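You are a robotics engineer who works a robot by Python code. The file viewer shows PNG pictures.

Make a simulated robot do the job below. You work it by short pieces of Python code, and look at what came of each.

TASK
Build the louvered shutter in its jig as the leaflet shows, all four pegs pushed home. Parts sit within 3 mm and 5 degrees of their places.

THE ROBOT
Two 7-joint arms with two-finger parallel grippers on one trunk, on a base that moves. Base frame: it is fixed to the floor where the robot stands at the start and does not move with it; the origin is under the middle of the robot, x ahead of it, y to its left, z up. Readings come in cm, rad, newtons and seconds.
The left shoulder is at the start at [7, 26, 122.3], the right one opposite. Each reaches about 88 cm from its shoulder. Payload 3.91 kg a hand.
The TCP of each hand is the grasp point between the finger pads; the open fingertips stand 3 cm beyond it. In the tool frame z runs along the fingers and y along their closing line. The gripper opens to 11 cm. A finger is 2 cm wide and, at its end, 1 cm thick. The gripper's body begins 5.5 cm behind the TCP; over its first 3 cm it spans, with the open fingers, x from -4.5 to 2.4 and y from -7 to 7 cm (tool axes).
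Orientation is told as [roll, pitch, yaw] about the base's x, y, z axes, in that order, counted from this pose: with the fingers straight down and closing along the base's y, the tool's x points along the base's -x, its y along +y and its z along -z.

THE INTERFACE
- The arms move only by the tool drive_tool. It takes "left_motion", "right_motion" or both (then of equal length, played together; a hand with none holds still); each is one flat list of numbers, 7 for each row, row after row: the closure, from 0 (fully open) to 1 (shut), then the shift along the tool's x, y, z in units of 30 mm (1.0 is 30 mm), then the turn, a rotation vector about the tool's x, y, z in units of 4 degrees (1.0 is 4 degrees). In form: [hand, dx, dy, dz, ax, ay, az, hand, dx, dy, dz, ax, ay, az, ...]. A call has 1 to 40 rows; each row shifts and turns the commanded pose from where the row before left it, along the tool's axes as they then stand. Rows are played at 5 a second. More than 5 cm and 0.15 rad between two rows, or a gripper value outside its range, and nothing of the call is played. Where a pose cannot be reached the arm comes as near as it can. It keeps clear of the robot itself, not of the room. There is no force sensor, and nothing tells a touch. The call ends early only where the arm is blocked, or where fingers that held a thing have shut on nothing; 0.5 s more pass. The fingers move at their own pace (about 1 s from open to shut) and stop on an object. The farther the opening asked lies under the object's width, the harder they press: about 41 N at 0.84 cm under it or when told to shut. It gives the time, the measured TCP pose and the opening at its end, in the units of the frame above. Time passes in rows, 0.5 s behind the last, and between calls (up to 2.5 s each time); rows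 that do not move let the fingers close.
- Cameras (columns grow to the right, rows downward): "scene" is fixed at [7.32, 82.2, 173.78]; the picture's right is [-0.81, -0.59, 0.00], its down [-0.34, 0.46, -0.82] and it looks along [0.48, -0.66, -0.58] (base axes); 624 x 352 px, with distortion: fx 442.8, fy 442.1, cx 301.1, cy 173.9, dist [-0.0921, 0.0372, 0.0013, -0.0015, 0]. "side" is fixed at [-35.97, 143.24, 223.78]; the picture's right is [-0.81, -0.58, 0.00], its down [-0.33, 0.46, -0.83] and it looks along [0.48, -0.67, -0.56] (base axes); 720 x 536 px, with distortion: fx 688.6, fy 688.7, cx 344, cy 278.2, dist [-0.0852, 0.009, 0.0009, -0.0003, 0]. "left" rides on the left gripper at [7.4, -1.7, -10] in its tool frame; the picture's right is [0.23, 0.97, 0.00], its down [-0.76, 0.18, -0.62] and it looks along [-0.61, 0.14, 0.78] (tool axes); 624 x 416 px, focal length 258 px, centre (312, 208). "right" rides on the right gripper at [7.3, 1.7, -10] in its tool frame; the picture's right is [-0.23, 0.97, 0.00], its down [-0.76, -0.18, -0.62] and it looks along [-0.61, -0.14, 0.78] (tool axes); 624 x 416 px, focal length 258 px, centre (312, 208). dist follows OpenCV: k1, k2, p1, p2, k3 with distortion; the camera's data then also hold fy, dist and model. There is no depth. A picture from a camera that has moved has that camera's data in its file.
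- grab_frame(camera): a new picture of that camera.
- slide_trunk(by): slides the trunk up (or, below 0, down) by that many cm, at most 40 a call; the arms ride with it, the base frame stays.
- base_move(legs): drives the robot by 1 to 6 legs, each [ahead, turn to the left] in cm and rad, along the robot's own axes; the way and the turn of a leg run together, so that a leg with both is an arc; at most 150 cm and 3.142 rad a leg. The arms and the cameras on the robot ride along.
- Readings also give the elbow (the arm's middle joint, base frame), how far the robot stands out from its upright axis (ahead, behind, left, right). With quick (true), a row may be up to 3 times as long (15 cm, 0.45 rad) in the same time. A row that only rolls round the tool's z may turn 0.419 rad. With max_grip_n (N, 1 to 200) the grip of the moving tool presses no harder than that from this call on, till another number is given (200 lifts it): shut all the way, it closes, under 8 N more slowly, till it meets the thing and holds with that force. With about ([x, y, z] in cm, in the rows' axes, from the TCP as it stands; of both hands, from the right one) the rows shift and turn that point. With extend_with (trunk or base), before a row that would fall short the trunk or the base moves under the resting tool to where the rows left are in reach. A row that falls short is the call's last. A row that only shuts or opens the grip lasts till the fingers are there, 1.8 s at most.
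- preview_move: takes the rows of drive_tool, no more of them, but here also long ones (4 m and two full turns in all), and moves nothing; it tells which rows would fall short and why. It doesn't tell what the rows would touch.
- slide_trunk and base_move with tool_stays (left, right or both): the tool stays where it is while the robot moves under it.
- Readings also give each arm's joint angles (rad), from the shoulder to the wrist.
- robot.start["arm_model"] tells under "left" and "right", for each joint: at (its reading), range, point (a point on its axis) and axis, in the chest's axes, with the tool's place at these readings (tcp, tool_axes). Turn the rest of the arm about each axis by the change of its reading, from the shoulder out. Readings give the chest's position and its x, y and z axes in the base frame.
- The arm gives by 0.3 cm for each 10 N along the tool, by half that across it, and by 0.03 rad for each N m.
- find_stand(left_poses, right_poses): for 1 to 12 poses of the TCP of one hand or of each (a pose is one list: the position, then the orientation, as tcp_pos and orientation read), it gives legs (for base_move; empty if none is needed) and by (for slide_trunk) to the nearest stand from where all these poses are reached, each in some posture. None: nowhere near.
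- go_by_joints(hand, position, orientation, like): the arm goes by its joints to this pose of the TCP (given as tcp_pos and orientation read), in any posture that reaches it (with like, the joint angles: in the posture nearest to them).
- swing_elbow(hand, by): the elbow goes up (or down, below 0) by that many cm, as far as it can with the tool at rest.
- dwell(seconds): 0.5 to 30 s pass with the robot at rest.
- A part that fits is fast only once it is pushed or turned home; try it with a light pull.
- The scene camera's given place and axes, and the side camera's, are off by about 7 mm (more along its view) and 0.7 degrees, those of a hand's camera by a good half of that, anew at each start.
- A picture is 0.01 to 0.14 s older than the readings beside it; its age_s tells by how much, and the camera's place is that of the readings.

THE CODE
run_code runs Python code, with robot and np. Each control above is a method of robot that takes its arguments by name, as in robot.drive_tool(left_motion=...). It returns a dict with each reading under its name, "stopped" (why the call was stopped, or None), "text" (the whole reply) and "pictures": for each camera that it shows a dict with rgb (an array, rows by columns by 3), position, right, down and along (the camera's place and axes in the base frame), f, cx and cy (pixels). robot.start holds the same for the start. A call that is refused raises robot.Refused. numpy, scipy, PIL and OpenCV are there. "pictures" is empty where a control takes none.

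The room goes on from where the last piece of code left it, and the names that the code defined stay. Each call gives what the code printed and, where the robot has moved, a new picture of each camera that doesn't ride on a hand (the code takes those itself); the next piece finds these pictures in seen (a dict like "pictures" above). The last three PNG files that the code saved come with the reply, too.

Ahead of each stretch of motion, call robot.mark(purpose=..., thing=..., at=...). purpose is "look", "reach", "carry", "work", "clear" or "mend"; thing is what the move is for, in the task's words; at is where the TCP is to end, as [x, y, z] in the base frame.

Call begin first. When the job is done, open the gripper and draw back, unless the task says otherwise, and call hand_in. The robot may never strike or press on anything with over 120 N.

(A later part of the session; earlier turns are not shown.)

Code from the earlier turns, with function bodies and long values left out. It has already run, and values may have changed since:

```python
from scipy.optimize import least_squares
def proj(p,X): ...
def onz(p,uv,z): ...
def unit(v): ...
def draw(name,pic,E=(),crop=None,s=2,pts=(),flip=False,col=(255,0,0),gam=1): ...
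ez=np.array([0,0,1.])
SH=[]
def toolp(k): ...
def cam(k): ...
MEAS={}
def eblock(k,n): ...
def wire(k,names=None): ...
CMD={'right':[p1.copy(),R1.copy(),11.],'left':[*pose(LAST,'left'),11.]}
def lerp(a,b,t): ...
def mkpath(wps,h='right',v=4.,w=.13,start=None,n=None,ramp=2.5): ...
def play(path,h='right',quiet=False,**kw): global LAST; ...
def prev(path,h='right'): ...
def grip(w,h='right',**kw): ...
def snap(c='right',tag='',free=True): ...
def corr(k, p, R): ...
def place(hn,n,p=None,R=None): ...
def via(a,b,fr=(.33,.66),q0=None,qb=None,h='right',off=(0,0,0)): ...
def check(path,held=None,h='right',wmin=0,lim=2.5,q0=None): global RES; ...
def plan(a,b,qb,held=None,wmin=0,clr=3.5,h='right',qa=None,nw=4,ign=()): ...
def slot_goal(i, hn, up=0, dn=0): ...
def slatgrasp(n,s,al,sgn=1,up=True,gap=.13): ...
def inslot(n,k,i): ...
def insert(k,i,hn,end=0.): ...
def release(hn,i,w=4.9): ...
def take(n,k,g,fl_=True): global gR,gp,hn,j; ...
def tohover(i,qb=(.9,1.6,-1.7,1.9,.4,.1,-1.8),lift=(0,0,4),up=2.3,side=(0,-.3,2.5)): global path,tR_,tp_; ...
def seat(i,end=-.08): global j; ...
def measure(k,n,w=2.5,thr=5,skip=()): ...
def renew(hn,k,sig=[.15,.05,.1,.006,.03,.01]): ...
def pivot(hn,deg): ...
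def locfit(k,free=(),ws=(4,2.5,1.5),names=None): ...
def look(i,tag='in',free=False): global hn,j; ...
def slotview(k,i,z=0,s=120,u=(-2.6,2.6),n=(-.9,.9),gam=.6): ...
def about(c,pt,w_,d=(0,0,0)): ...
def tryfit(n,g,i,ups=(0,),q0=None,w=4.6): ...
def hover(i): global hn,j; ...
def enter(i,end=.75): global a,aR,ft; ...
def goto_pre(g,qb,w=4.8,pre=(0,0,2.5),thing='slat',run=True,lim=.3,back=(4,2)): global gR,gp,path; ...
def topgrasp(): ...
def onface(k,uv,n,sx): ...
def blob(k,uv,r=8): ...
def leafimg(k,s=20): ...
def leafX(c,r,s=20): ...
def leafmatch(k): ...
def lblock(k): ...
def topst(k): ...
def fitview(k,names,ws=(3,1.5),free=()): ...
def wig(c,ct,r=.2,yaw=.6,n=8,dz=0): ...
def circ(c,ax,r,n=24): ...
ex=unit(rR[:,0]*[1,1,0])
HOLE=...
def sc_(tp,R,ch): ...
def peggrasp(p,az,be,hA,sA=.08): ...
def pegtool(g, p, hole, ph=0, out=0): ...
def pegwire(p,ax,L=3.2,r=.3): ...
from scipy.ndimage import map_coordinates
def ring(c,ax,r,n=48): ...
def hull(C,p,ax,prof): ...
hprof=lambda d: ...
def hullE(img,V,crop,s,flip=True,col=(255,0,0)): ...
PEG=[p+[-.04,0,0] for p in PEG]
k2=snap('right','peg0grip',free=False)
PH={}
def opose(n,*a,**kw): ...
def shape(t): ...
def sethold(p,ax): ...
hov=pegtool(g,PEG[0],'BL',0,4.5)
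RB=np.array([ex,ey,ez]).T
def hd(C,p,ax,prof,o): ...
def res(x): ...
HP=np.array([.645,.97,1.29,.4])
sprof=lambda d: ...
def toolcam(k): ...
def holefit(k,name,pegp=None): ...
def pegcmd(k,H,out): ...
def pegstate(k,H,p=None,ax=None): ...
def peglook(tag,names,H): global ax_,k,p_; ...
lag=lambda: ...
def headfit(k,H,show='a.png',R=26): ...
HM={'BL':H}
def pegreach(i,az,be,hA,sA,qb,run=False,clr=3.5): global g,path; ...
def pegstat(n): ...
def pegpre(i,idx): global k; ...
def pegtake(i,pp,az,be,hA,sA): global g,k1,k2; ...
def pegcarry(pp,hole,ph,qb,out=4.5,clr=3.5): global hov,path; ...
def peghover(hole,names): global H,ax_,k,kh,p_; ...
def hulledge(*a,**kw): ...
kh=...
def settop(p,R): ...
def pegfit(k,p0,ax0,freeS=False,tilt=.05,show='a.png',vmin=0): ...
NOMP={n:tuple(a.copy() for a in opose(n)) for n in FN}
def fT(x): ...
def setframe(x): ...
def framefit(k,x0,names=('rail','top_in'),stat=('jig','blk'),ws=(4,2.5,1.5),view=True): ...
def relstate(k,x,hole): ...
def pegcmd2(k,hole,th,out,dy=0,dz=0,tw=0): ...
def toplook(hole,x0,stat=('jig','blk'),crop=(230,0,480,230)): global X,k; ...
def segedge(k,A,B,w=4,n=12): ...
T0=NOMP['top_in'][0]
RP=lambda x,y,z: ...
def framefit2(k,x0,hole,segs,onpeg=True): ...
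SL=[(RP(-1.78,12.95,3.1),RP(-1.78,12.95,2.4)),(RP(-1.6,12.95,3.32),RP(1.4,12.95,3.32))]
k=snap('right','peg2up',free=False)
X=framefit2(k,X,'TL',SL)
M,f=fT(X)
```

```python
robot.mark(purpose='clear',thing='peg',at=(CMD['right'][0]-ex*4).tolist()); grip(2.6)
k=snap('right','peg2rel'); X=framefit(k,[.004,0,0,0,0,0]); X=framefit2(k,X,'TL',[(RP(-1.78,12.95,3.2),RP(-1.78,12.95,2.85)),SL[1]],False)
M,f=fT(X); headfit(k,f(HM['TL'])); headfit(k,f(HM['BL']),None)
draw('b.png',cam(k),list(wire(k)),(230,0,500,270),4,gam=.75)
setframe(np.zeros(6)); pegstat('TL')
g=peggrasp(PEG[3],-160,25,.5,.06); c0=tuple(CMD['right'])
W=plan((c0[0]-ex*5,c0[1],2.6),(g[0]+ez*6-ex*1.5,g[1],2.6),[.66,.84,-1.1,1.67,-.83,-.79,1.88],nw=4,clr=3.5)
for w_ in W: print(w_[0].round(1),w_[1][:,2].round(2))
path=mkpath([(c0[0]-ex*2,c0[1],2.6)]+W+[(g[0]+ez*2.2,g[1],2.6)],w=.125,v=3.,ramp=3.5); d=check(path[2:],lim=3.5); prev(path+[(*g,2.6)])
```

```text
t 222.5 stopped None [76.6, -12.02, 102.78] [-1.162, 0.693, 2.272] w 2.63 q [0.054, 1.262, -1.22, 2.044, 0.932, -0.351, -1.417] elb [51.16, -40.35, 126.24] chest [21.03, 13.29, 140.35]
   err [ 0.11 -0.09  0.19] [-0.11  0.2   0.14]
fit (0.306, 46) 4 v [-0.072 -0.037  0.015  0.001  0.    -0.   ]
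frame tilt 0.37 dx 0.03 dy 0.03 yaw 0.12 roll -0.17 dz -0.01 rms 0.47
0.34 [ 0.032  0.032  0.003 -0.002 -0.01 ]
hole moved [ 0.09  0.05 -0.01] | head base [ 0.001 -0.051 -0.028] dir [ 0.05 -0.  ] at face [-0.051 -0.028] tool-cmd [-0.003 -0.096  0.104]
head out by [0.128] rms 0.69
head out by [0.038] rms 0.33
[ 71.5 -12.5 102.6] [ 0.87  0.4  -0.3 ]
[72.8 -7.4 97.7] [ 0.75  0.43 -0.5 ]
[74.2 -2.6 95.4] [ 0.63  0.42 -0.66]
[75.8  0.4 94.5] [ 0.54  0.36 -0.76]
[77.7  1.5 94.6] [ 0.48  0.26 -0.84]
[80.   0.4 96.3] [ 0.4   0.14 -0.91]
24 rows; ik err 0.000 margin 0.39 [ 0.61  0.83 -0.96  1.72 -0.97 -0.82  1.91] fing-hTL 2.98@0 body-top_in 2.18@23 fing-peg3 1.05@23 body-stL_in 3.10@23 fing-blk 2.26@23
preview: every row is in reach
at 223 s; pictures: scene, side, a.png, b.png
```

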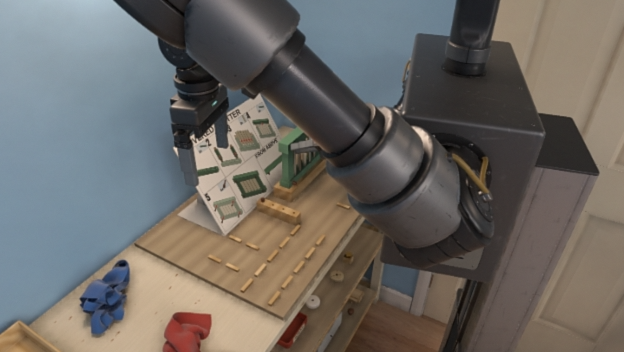

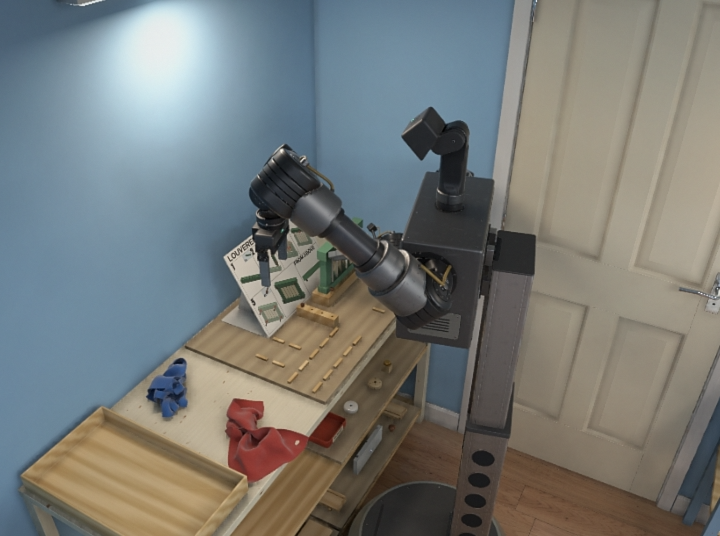

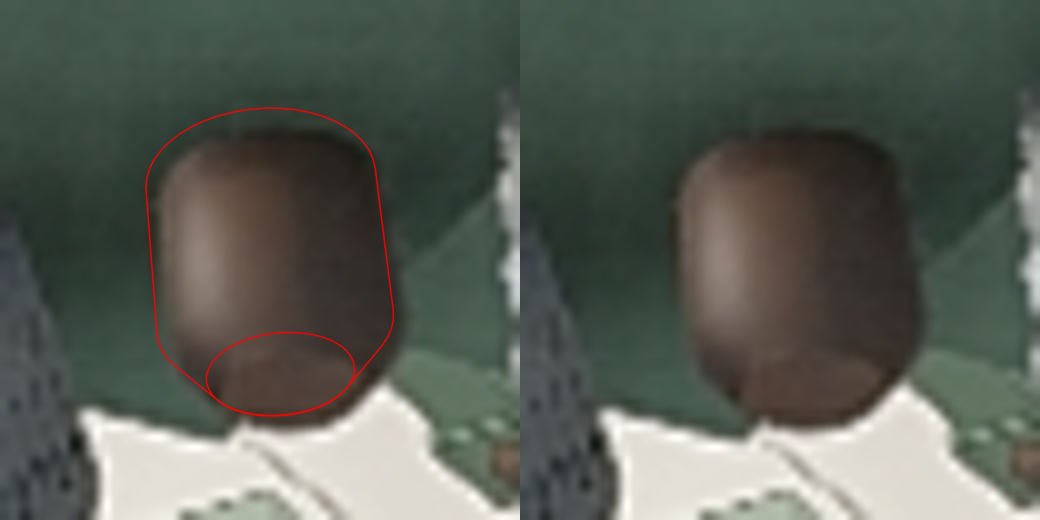

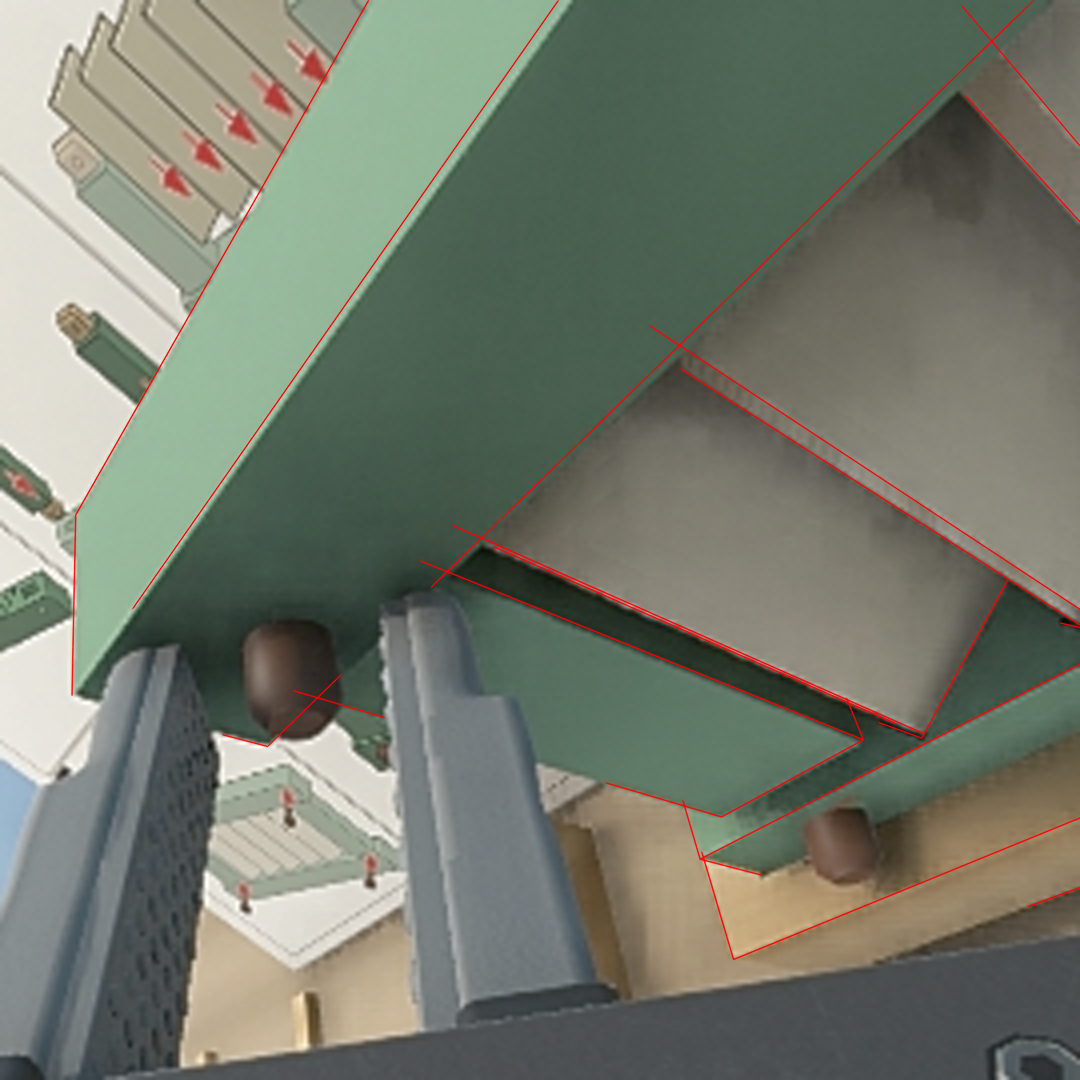

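```python
krel=k
robot.mark(purpose='reach',thing='peg',at=g[0].tolist()); play(path); pp=pegpre(3,[3])
```

```text
t 228.0 stopped None [81.56, 0.41, 92.46] [0.002, -0.433, 0.348] w 2.63 q [0.611, 0.831, -0.949, 1.717, -0.974, -0.822, 1.913] elb [62.35, -26.61, 118.98] chest [20.99, 13.42, 140.3]
   err [ 0.03 -0.11 -0.04] [ 0.03  0.21 -0.01]
fit (0.821, 57) v [-0.042 -0.022  0.061 -0.     0.001 -0.   ]
peg off [-0.199 -0.022] 0.14 tool-cmd [-0.029 -0.079  0.072] [-0.003  0.136 -0.016]
at 228 s; pictures: scene, side, a.png
```

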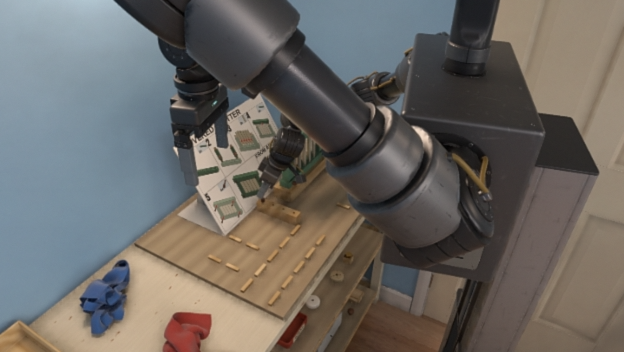

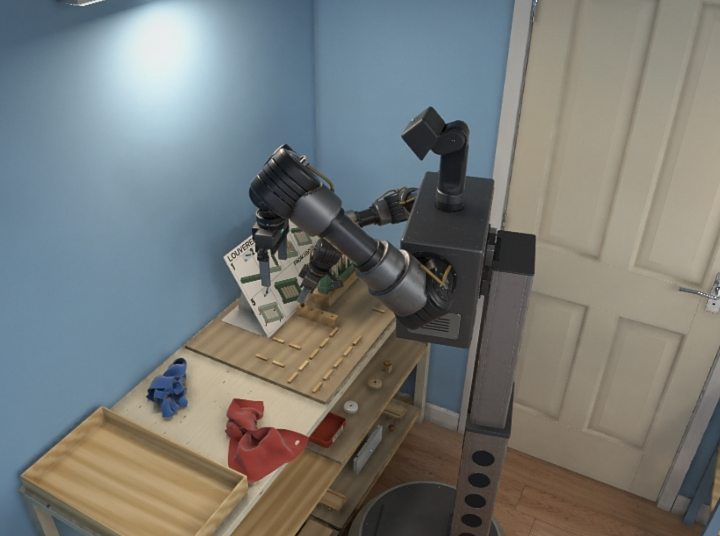

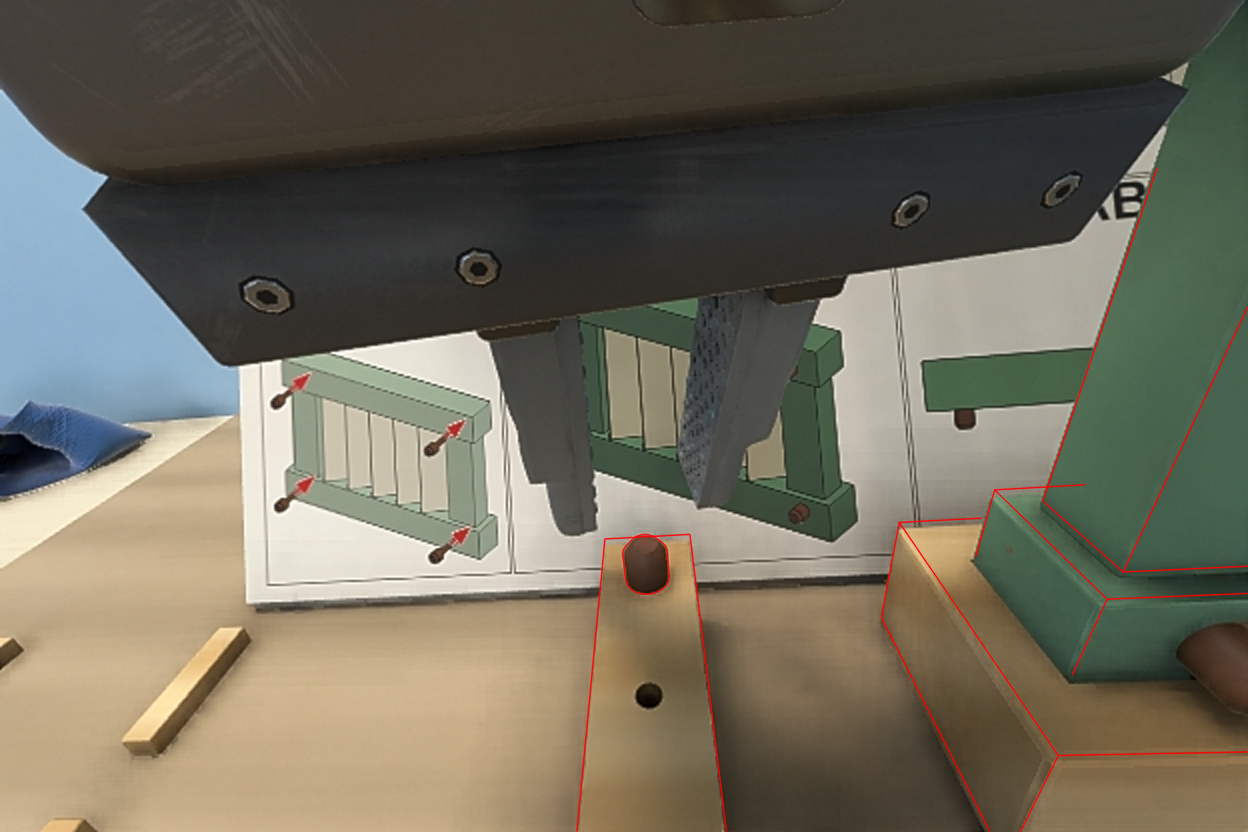

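```python
fitview(k,['jig','blk'],ws=(4,3,1.5)); C=cam(k); x=np.zeros(2)
for w in(3,1.5):
    o=hulledge(SH[k]['rgb'],hull(C,PEG[3]+[*x,0],ez,hprof(HP))[0],w); x=least_squares(lambda x:hd(C,PEG[3]+[*x,0],ez,hprof(HP),o),x,loss='soft_l1',f_scale=.3).x
print(x,toolp(k)[0]-CMD['right'][0]); pp=PEG[3]+[*x,0]
print(onz(C,blob(k,proj(C,[PEG[2]])[0],10),PEG[2][2])-PEG[2])
X=framefit(k,np.zeros(6),names=('rail','stL_in'),view=False); draw('a.png',C,wire(k),s=2,flip=True); setframe(np.zeros(6))
```

```text
fit (0.707, 152) 5 v [-0.051 -0.032  0.154 -0.     0.001  0.   ]
[-0.118 -0.017] [-0.039 -0.089  0.164]
[-0.084 -0.018  0.   ]
frame tilt -0.43 dx 0.04 dy -0.00 yaw -0.06 roll -0.36 dz -0.03 rms 0.48
at 228 s; pictures: a.png
```

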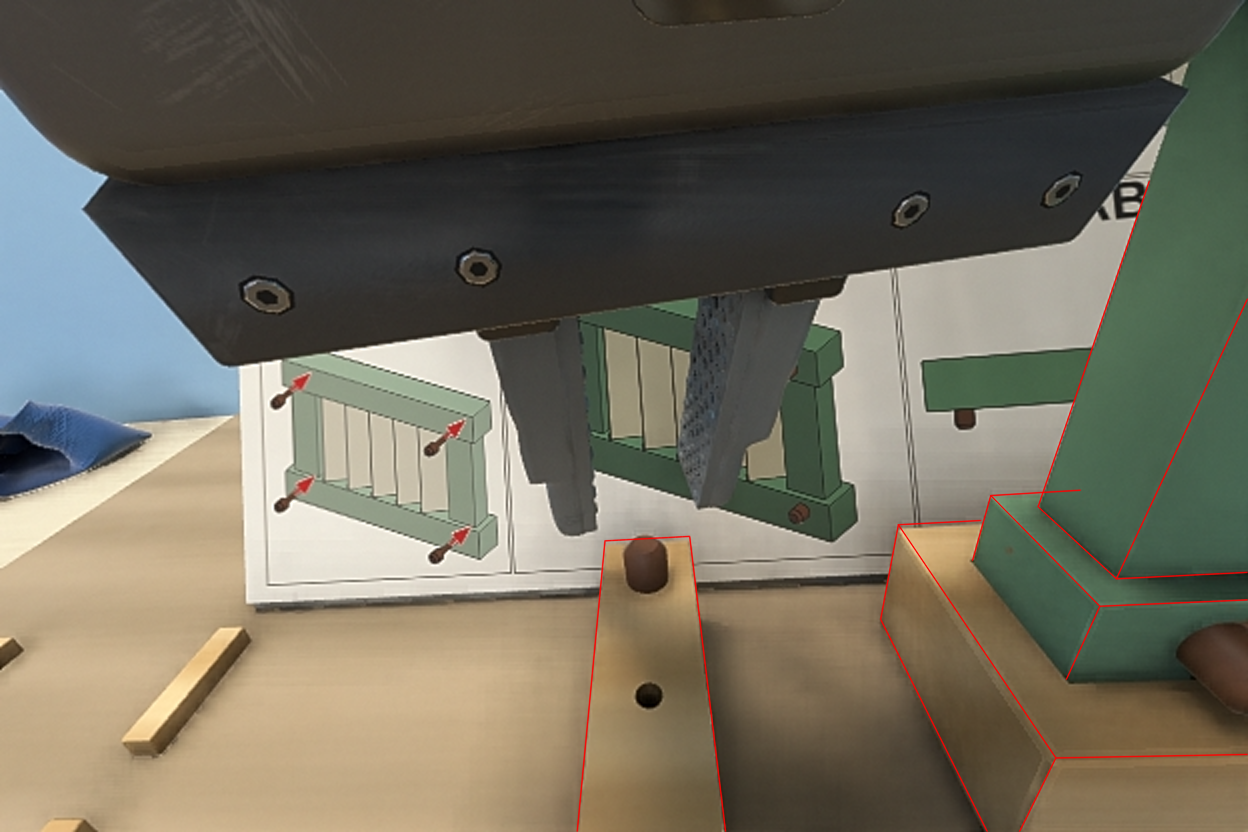

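```python
pegtake(3,pp,-160,25,.55,.08)
for ph in(45,):
    pegcarry(pp,'TR',ph,[-.08,1.49,-1.46,1.59,1.24,.04,-.85],out=4.7)
```

```text
t 229.2 stopped None [81.46, 0.38, 90.3] [0.001, -0.436, 0.347] w 2.63 q [0.576, 0.817, -0.969, 1.667, -0.864, -0.817, 1.82] elb [61.64, -26.38, 117.76] chest [20.99, 13.45, 140.3]
   err [ 0.06 -0.2   0.15] [ 0.02  0.17 -0.1 ]
t 230.0 stopped None [81.43, 0.43, 90.28] [0.001, -0.436, 0.347] w 1.13 q [0.576, 0.815, -0.969, 1.667, -0.864, -0.82, 1.822] elb [61.64, -26.38, 117.76] chest [21.0, 13.44, 140.3]
   err [ 0.03 -0.15  0.13] [ 0.02  0.17 -0.1 ]
[81.4  0.6 97.7] [ 0.4   0.14 -0.91]
[74.2 -2.4 97.2] [ 0.55  0.18 -0.82]
[ 71.4 -11.3  96.3] [ 0.54  0.17 -0.82]
[ 71.6 -19.7  95.8] [ 0.63  0.25 -0.74]
[ 71.2 -26.8  97.1] [ 0.78  0.3  -0.55]
[ 72.3 -33.6 102.7] [ 0.87  0.4  -0.3 ]
22 rows; ik err 0.000 margin 0.21 [-0.24  1.49 -1.29  1.6   1.22  0.05 -0.86] body-top_in 2.38@0 held-blk 2.89@0 held-top_in 1.15@21 held-stR_in 1.95@21
preview: every row is in reach
at 230 s; pictures: scene, side, a.png
```

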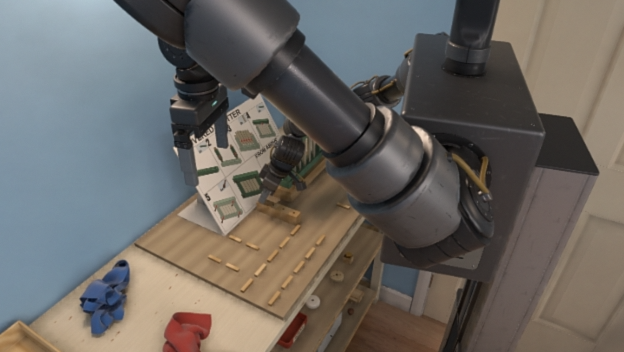

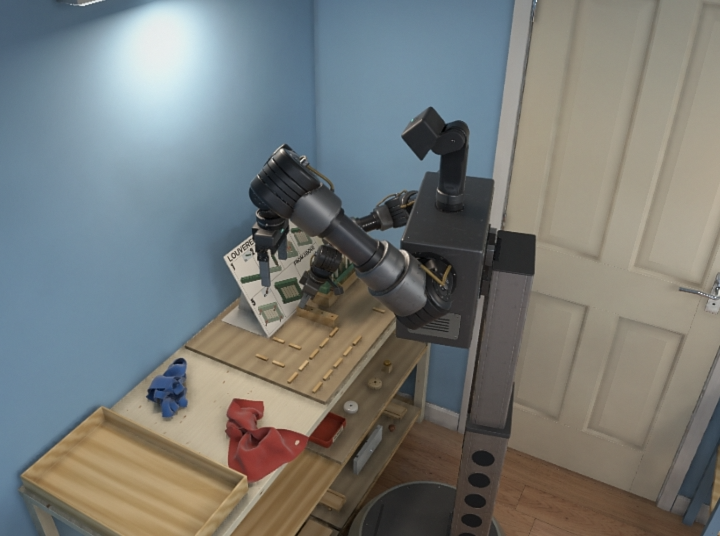

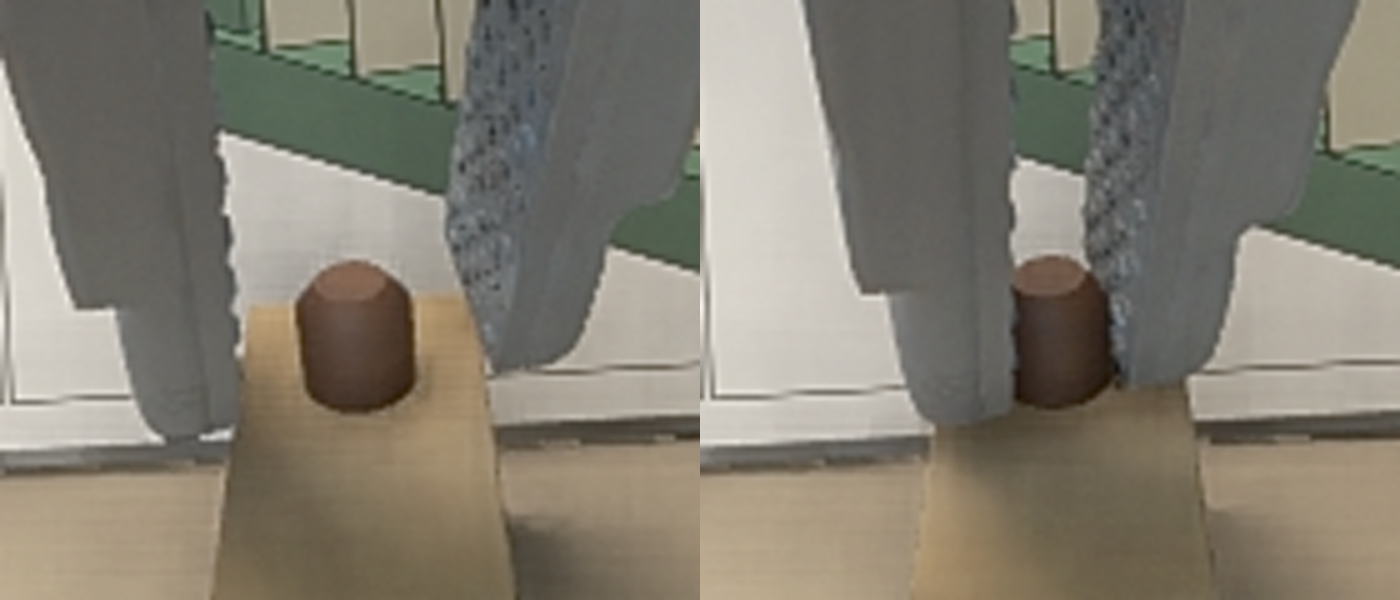

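```python
c0=tuple(CMD['right']); far=pegtool(g,pp,'TR',45,6.5)
P=[(73.5,-1.5,97.8),(70.8,-11.3,98.3),(70.8,-19.7,99.3),(71.2,-26.8,101)]
W=[(np.array(p),lerp(c0,(*far,0),t)[1],0) for p,t in zip(P,(.13,.32,.52,.76))]+[(*far,0)]
path2=mkpath([(c0[0]+ez*3.6,c0[1],0),(c0[0]+ez*6.5,c0[1],0)]+W+[(*hov,0)],w=.125,v=3.2,ramp=4.5); d=check(path2[4:],held='pegH',wmin=1.2,lim=3.5)
if min(v[0] for kk,v in RES.items() if kk[0]!='held')>2.2 and d>1 and prev(path2): path=path2
robot.mark(purpose='carry',thing='peg',at=pegtool(g,pp,'TR',45,0)[0].tolist()); play(path)
k=kh=snap('right','peghovTR'); draw('a.png',cam(k),list(wire(k))+circ(HOLE['TR'],ex,.31),s=2,gam=.75); draw('b.png',cam(k),s=2,gam=.75);
```

```text
22 rows; ik err 0.000 margin 0.09 [-0.28  1.49 -1.24  1.6   1.22  0.05 -0.86] body-top_in 3.11@0 held-blk 3.37@0 held-top_in 1.15@21 held-stR_in 1.95@21
preview: every row is in reach
t 236.0 stopped None [74.09, -33.52, 102.88] [-1.176, 0.695, 2.257] w 1.13 q [-0.267, 1.491, -1.267, 1.6, 1.229, 0.042, -0.859] elb [49.58, -43.71, 134.31] chest [20.91, 13.44, 140.33]
   err [-0.   -0.09  0.13] [ 0.17 -0.15 -0.39]
at 236 s; pictures: scene, side, a.png, b.png
```

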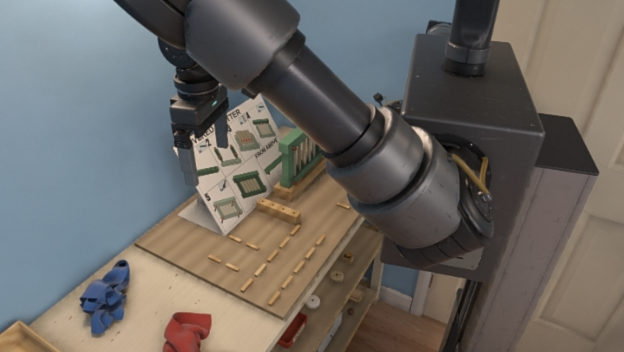

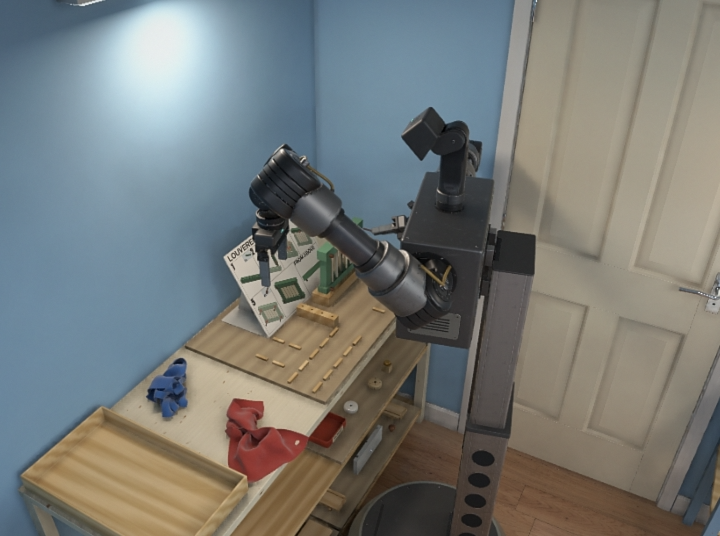

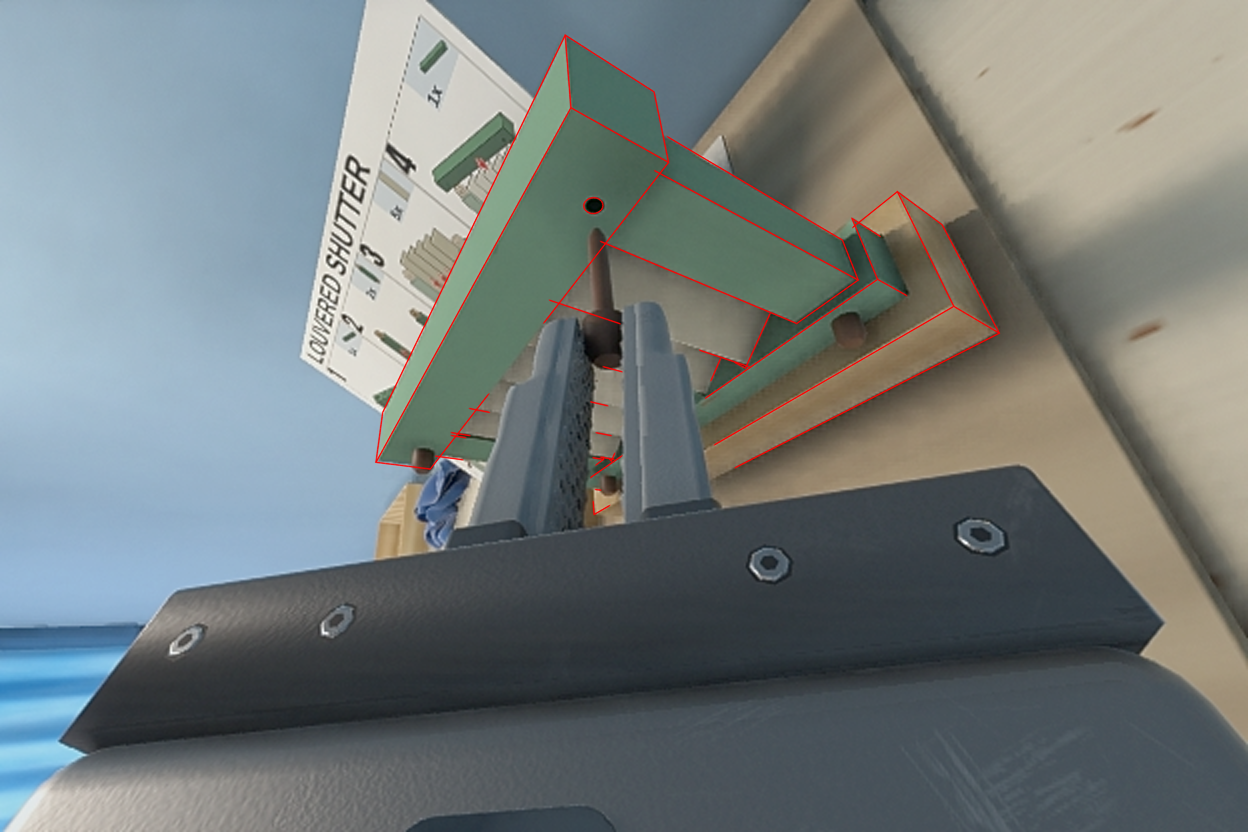

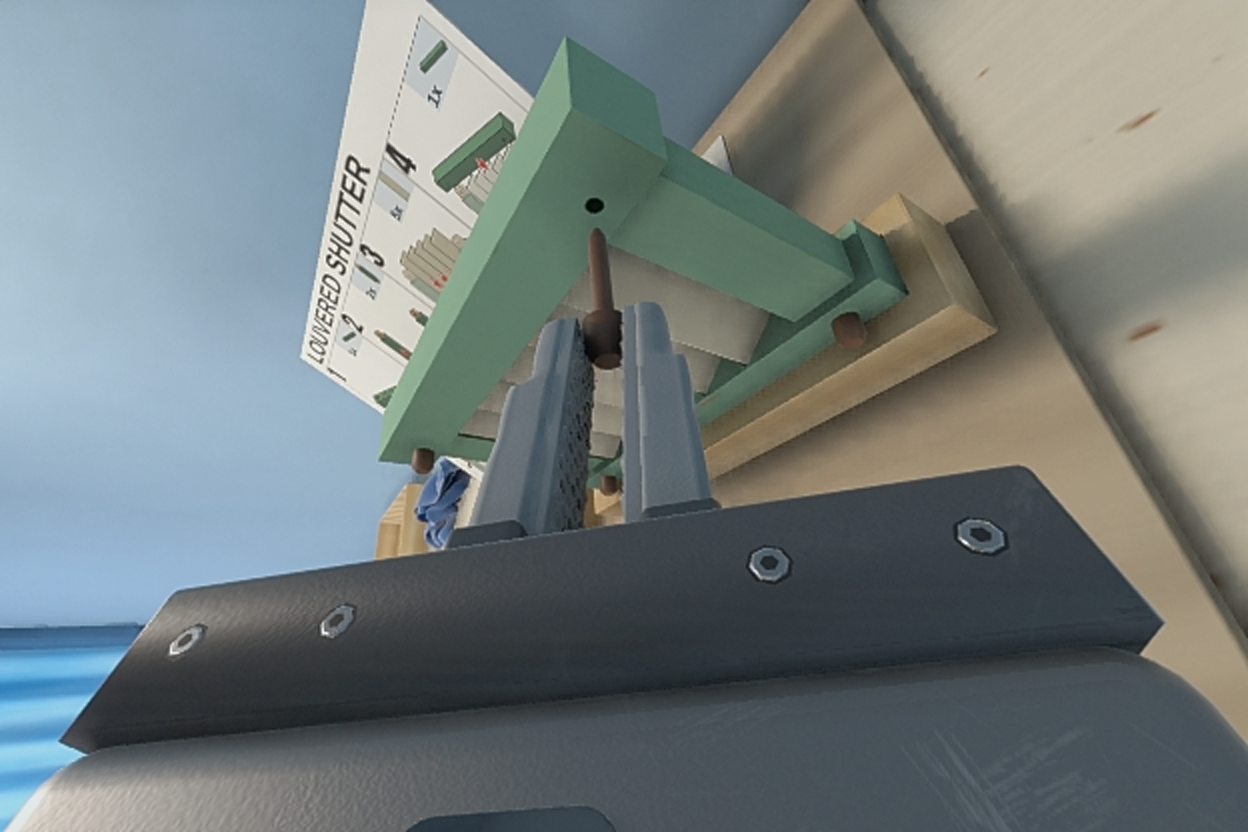

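```python
X=framefit(k,np.zeros(6),stat=('jig',)); M,f=fT(X); Xh=X.copy()
p0=PH['p'].copy();ax0=PH['ax'].copy(); print(p0)
p_,ax_,x_=pegfit(k,p0,ax0); sethold(p_,ax_); H=HM['TR']=holefit(k,'TR',(p_,ax_)); pegstate(k,H); relstate(k,X,'TR'); print('sA',-PH['p']@PH['ax']+np.array([1,0,3])@PH['ax'])
headfit(k,f(HM['TL']),'b.png',R=28); headfit(k,f(HM['BR']),'c.png',R=20)
```

```text
fit (0.422, 128) 10 v [-0.106 -0.018  0.081  0.002 -0.    -0.003]
frame tilt 0.07 dx 0.01 dy 0.00 yaw -0.11 roll 0.01 dz 0.04 rms 0.29
[0.535 0.    3.305]
peg [ 0.285 -0.04   3.5  ] [-0.416 -0.007 -0.91 ] tilt [-0.44 -0.41] [0.303 3.08  3.54  0.21 ] rms 0.55
hole [0.029 0.001 0.305] 30 0.08
head base [-4.708  0.137 -0.05 ] dir deg [-0.37 -0.49] at face [ 0.107 -0.09 ] tool-cmd [-0.087 -0.062  0.132] [ 0.21 -0.12 -0.39]
hole moved [0.01 0.01 0.05] | head base [-4.716  0.119 -0.101] dir [-0.25 -0.41] at face [ 0.098 -0.135] tool-cmd [-0.087 -0.062  0.132]
sA 0.15773538627756922
head out by [0.052] rms 0.33
head out by [0.057] rms 0.58
at 236 s; pictures: a.png, b.png, c.png
```

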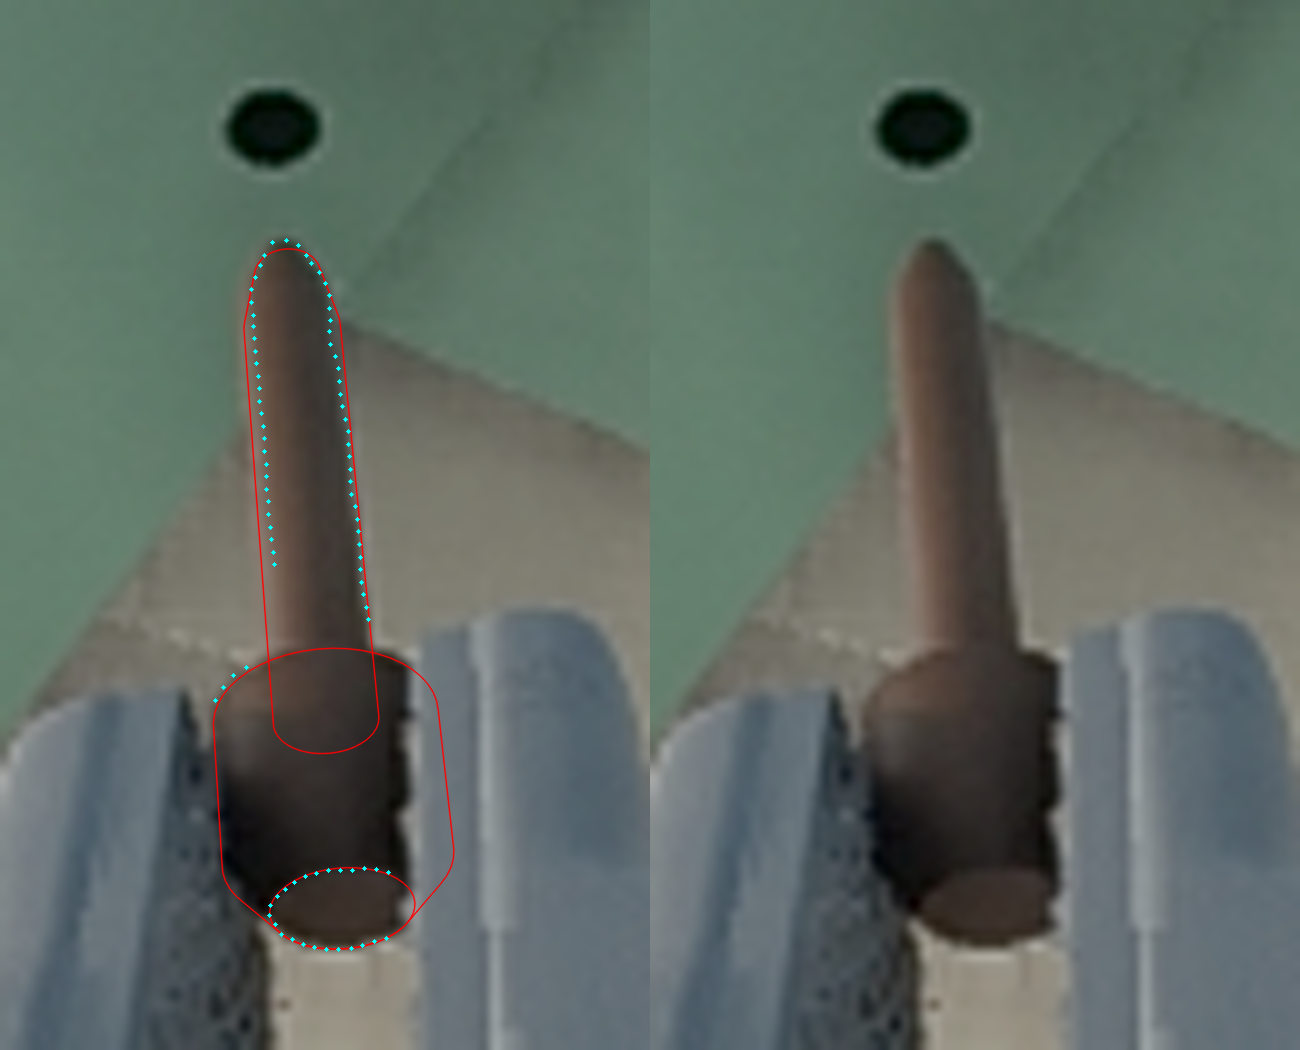

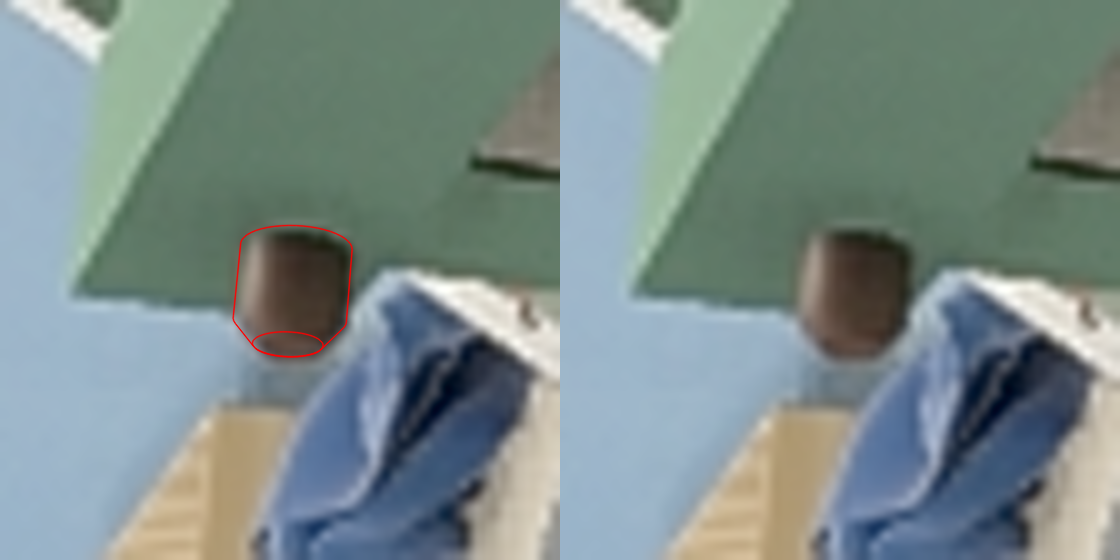

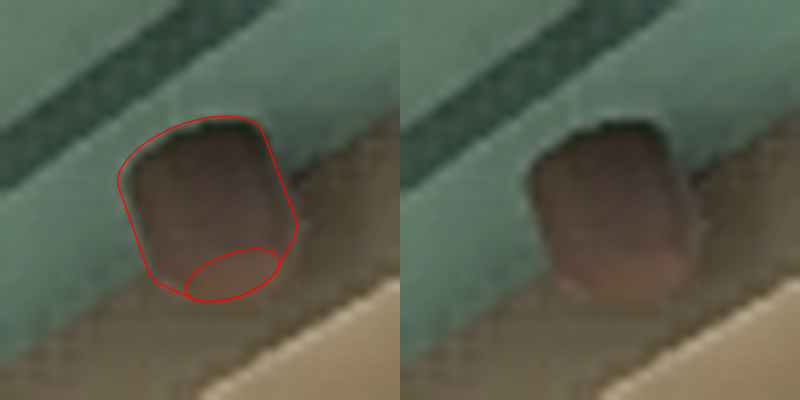

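```python
setframe(np.zeros(6))
for kk,i in ((86,2),(k2,3)):
    fitview(kk,['jig','blk'],ws=(4,3,1.5)); tp,tR=toolp(kk); C=cam(kk); x=np.zeros(2)
    for w in(3,1.5):
        o=hulledge(SH[kk]['rgb'],hull(C,PEG[i]+[*x,0],ez,hprof(HP))[0],w,70); o=o[(o[:,0]<307)&(o[:,0]>296)]; o2=hulledge(SH[kk]['rgb'],hull(C,PEG[i]+[*x,0],ez,[(HP[2],HP[3])])[0],w,30); o2=o2[o2[:,0]<308]
        x=least_squares(lambda x:np.r_[hd(C,PEG[i]+[*x,0],ez,hprof(HP),o),hd(C,PEG[i]+[*x,0],ez,[(HP[2],HP[3])],o2)],x,loss='soft_l1',f_scale=.3).x
    print(SH[kk]['tag'],x,tR.T@(PEG[i]+[*x,0]-tp),tR.T@ez)
```

```text
fit (0.415, 147) 1 v [-0.095 -0.041  0.024 -0.001 -0.001 -0.001]
peg2grip [ 0.106 -0.02 ] [0.529 0.003 3.3  ] [-0.419  0.    -0.908]
fit (0.353, 179) 4 v [-0.127  0.052  0.043  0.001 -0.001  0.   ]
peg3grip [0.088 0.027] [ 0.372 -0.036  3.382] [-0.423  0.001 -0.906]
at 236 s; pictures: none, as the robot has not moved
```

```python
sethold([.36,-.027,3.36],unit([-.423,-.002,-.906])); pegstate(kh,H)
robot.mark(purpose='work',thing='peg',at=pegcmd(kh,H,0)[0].tolist())
play([pegcmd2(kh,'TR',th,o,0.01,.03) for th,o in((0,4.35),(.1,4.0),(.3,3.7),(.6,3.45),(.9,3.25),(1.1,3.0),(1.2,2.8))]); toplook('TR',[.015,0,0,0,0,.03],stat=('jig',),crop=(240,10,510,200))
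```

```text
head base [-4.804  0.038  0.03 ] dir deg [-0.49  0.06] at face [-0.003  0.035] tool-cmd [-0.087 -0.062  0.132] [ 0.21 -0.12 -0.39]
t 237.9 stopped None [76.51, -33.29, 103.01] [-1.152, 0.683, 2.284] w 1.13 q [-0.22, 1.504, -1.232, 1.583, 1.124, 0.056, -0.826] elb [50.44, -43.38, 134.39] chest [20.9, 13.42, 140.33]
   err [ 0.07 -0.07  0.07] [ 0.15 -0.14 -0.21]
fit (0.731, 113) 10 v [-0.107  0.057  0.003  0.     0.001  0.003]
frame tilt 0.89 dx -0.03 dy -0.03 yaw 0.37 roll -0.07 dz 0.03 rms 0.37
hole moved [ 0.28 -0.03  0.09] | head base [-2.703  0.046 -0.016] dir [-0.   -0.29] at face [ 0.046 -0.03 ] tool-cmd [-0.036 -0.097  0.09 ]
at 238 s; pictures: scene, side, b.png
```

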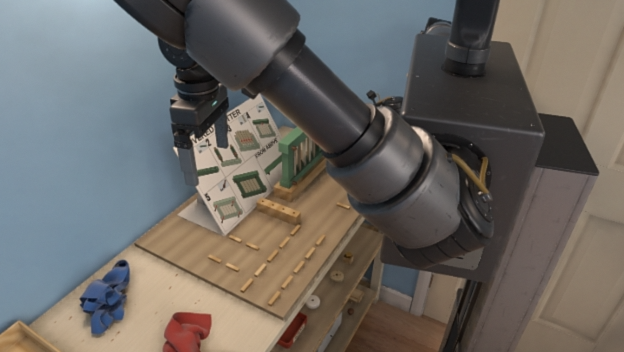

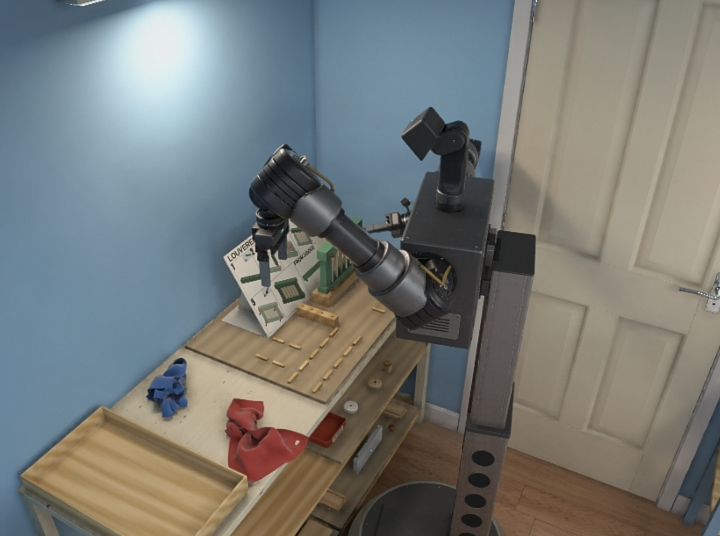

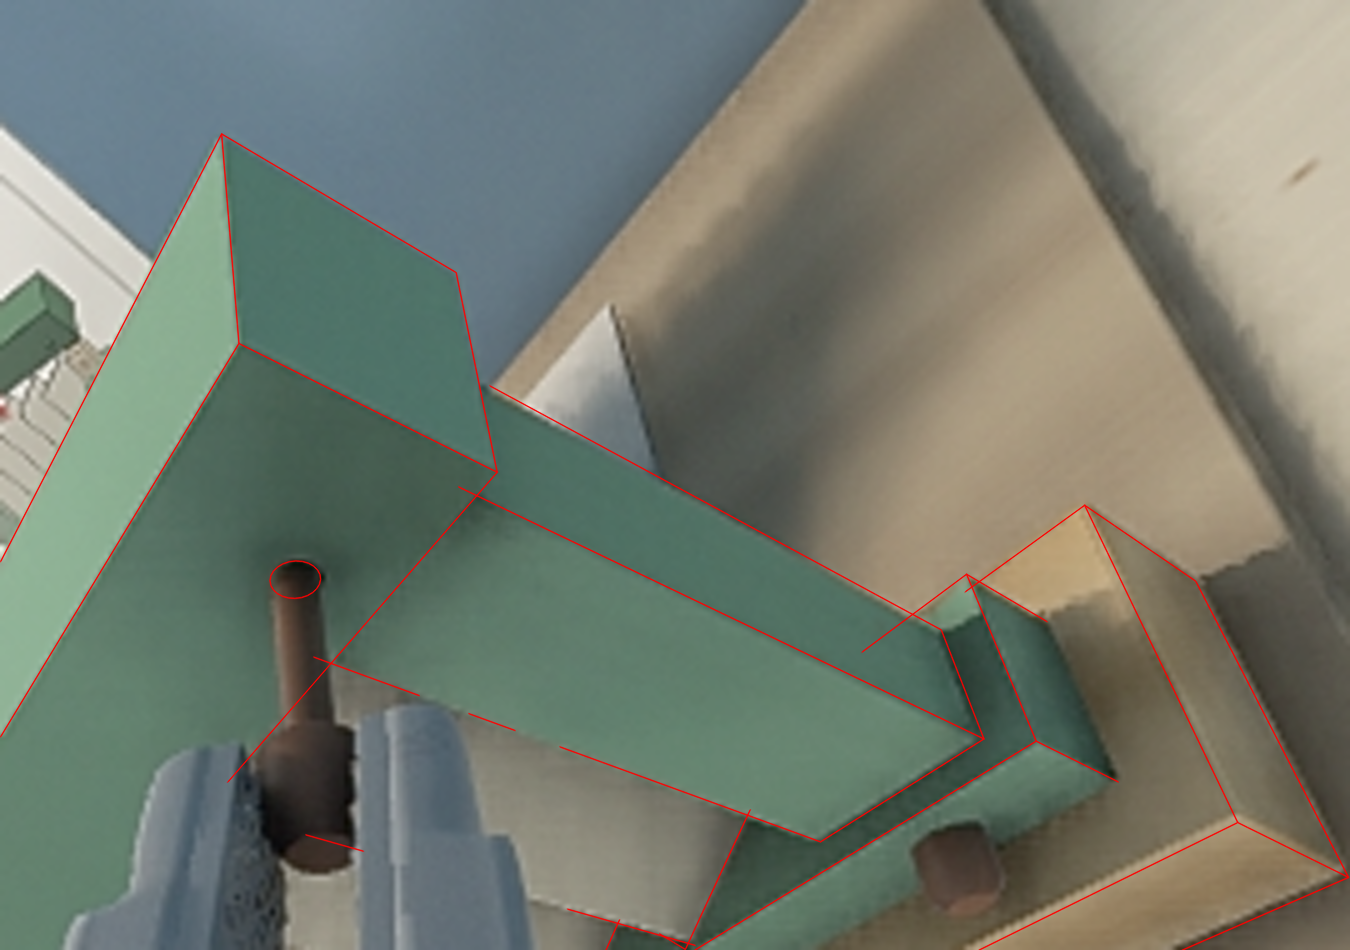

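```python
play([pegcmd2(kh,'TR',1.2,o,-.01,.04) for o in(2.55,2.3,2.05,1.8)]); toplook('TR',X,stat=('jig',),crop=(240,10,510,200))
if X[0]<np.radians(2.0):
    play([pegcmd2(kh,'TR',1.2,o,-.01,.04) for o in(1.5,1.25,1.0,.75)]); toplook('TR',X,stat=('jig',),crop=(240,10,510,200))
```

```text
t 239.1 stopped None [77.27, -33.19, 103.05] [-1.152, 0.68, 2.285] w 1.13 q [-0.199, 1.503, -1.216, 1.571, 1.089, 0.059, -0.819] elb [50.01, -43.42, 134.59] chest [20.91, 13.41, 140.33]
   err [-0.17 -0.06  0.12] [ 0.28 -0.03 -0.15]
fit (0.493, 123) 11 v [-0.041  0.013 -0.01  -0.001  0.001 -0.   ]
frame tilt 1.48 dx -0.16 dy -0.01 yaw 0.31 roll -0.07 dz 0.06 rms 0.39
hole moved [ 0.3  -0.01  0.16] | head base [-1.803  0.072 -0.043] dir [-0.14  0.17] at face [ 0.068 -0.038] tool-cmd [-0.115 -0.003  0.15 ]
t 240.3 stopped None [78.57, -33.06, 102.95] [-1.152, 0.68, 2.286] w 1.13 q [-0.176, 1.496, -1.197, 1.552, 1.047, 0.068, -0.808] elb [50.47, -42.97, 134.28] chest [20.9, 13.42, 140.33]
   err [ 0.09 -0.05  0.04] [ 0.28 -0.03 -0.09]
fit (0.503, 117) 13 v [-0.102  0.066  0.023 -0.001  0.001  0.001]
frame tilt 1.35 dx -0.18 dy 0.00 yaw 0.60 roll -0.04 dz 0.07 rms 0.38
hole moved [ 0.3  -0.02  0.15] | head base [-0.671  0.057 -0.031] dir [-0.29  0.06] at face [ 0.054 -0.03 ] tool-cmd [-0.032 -0.041  0.149]
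at 240 s; pictures: scene, side, b.png
```

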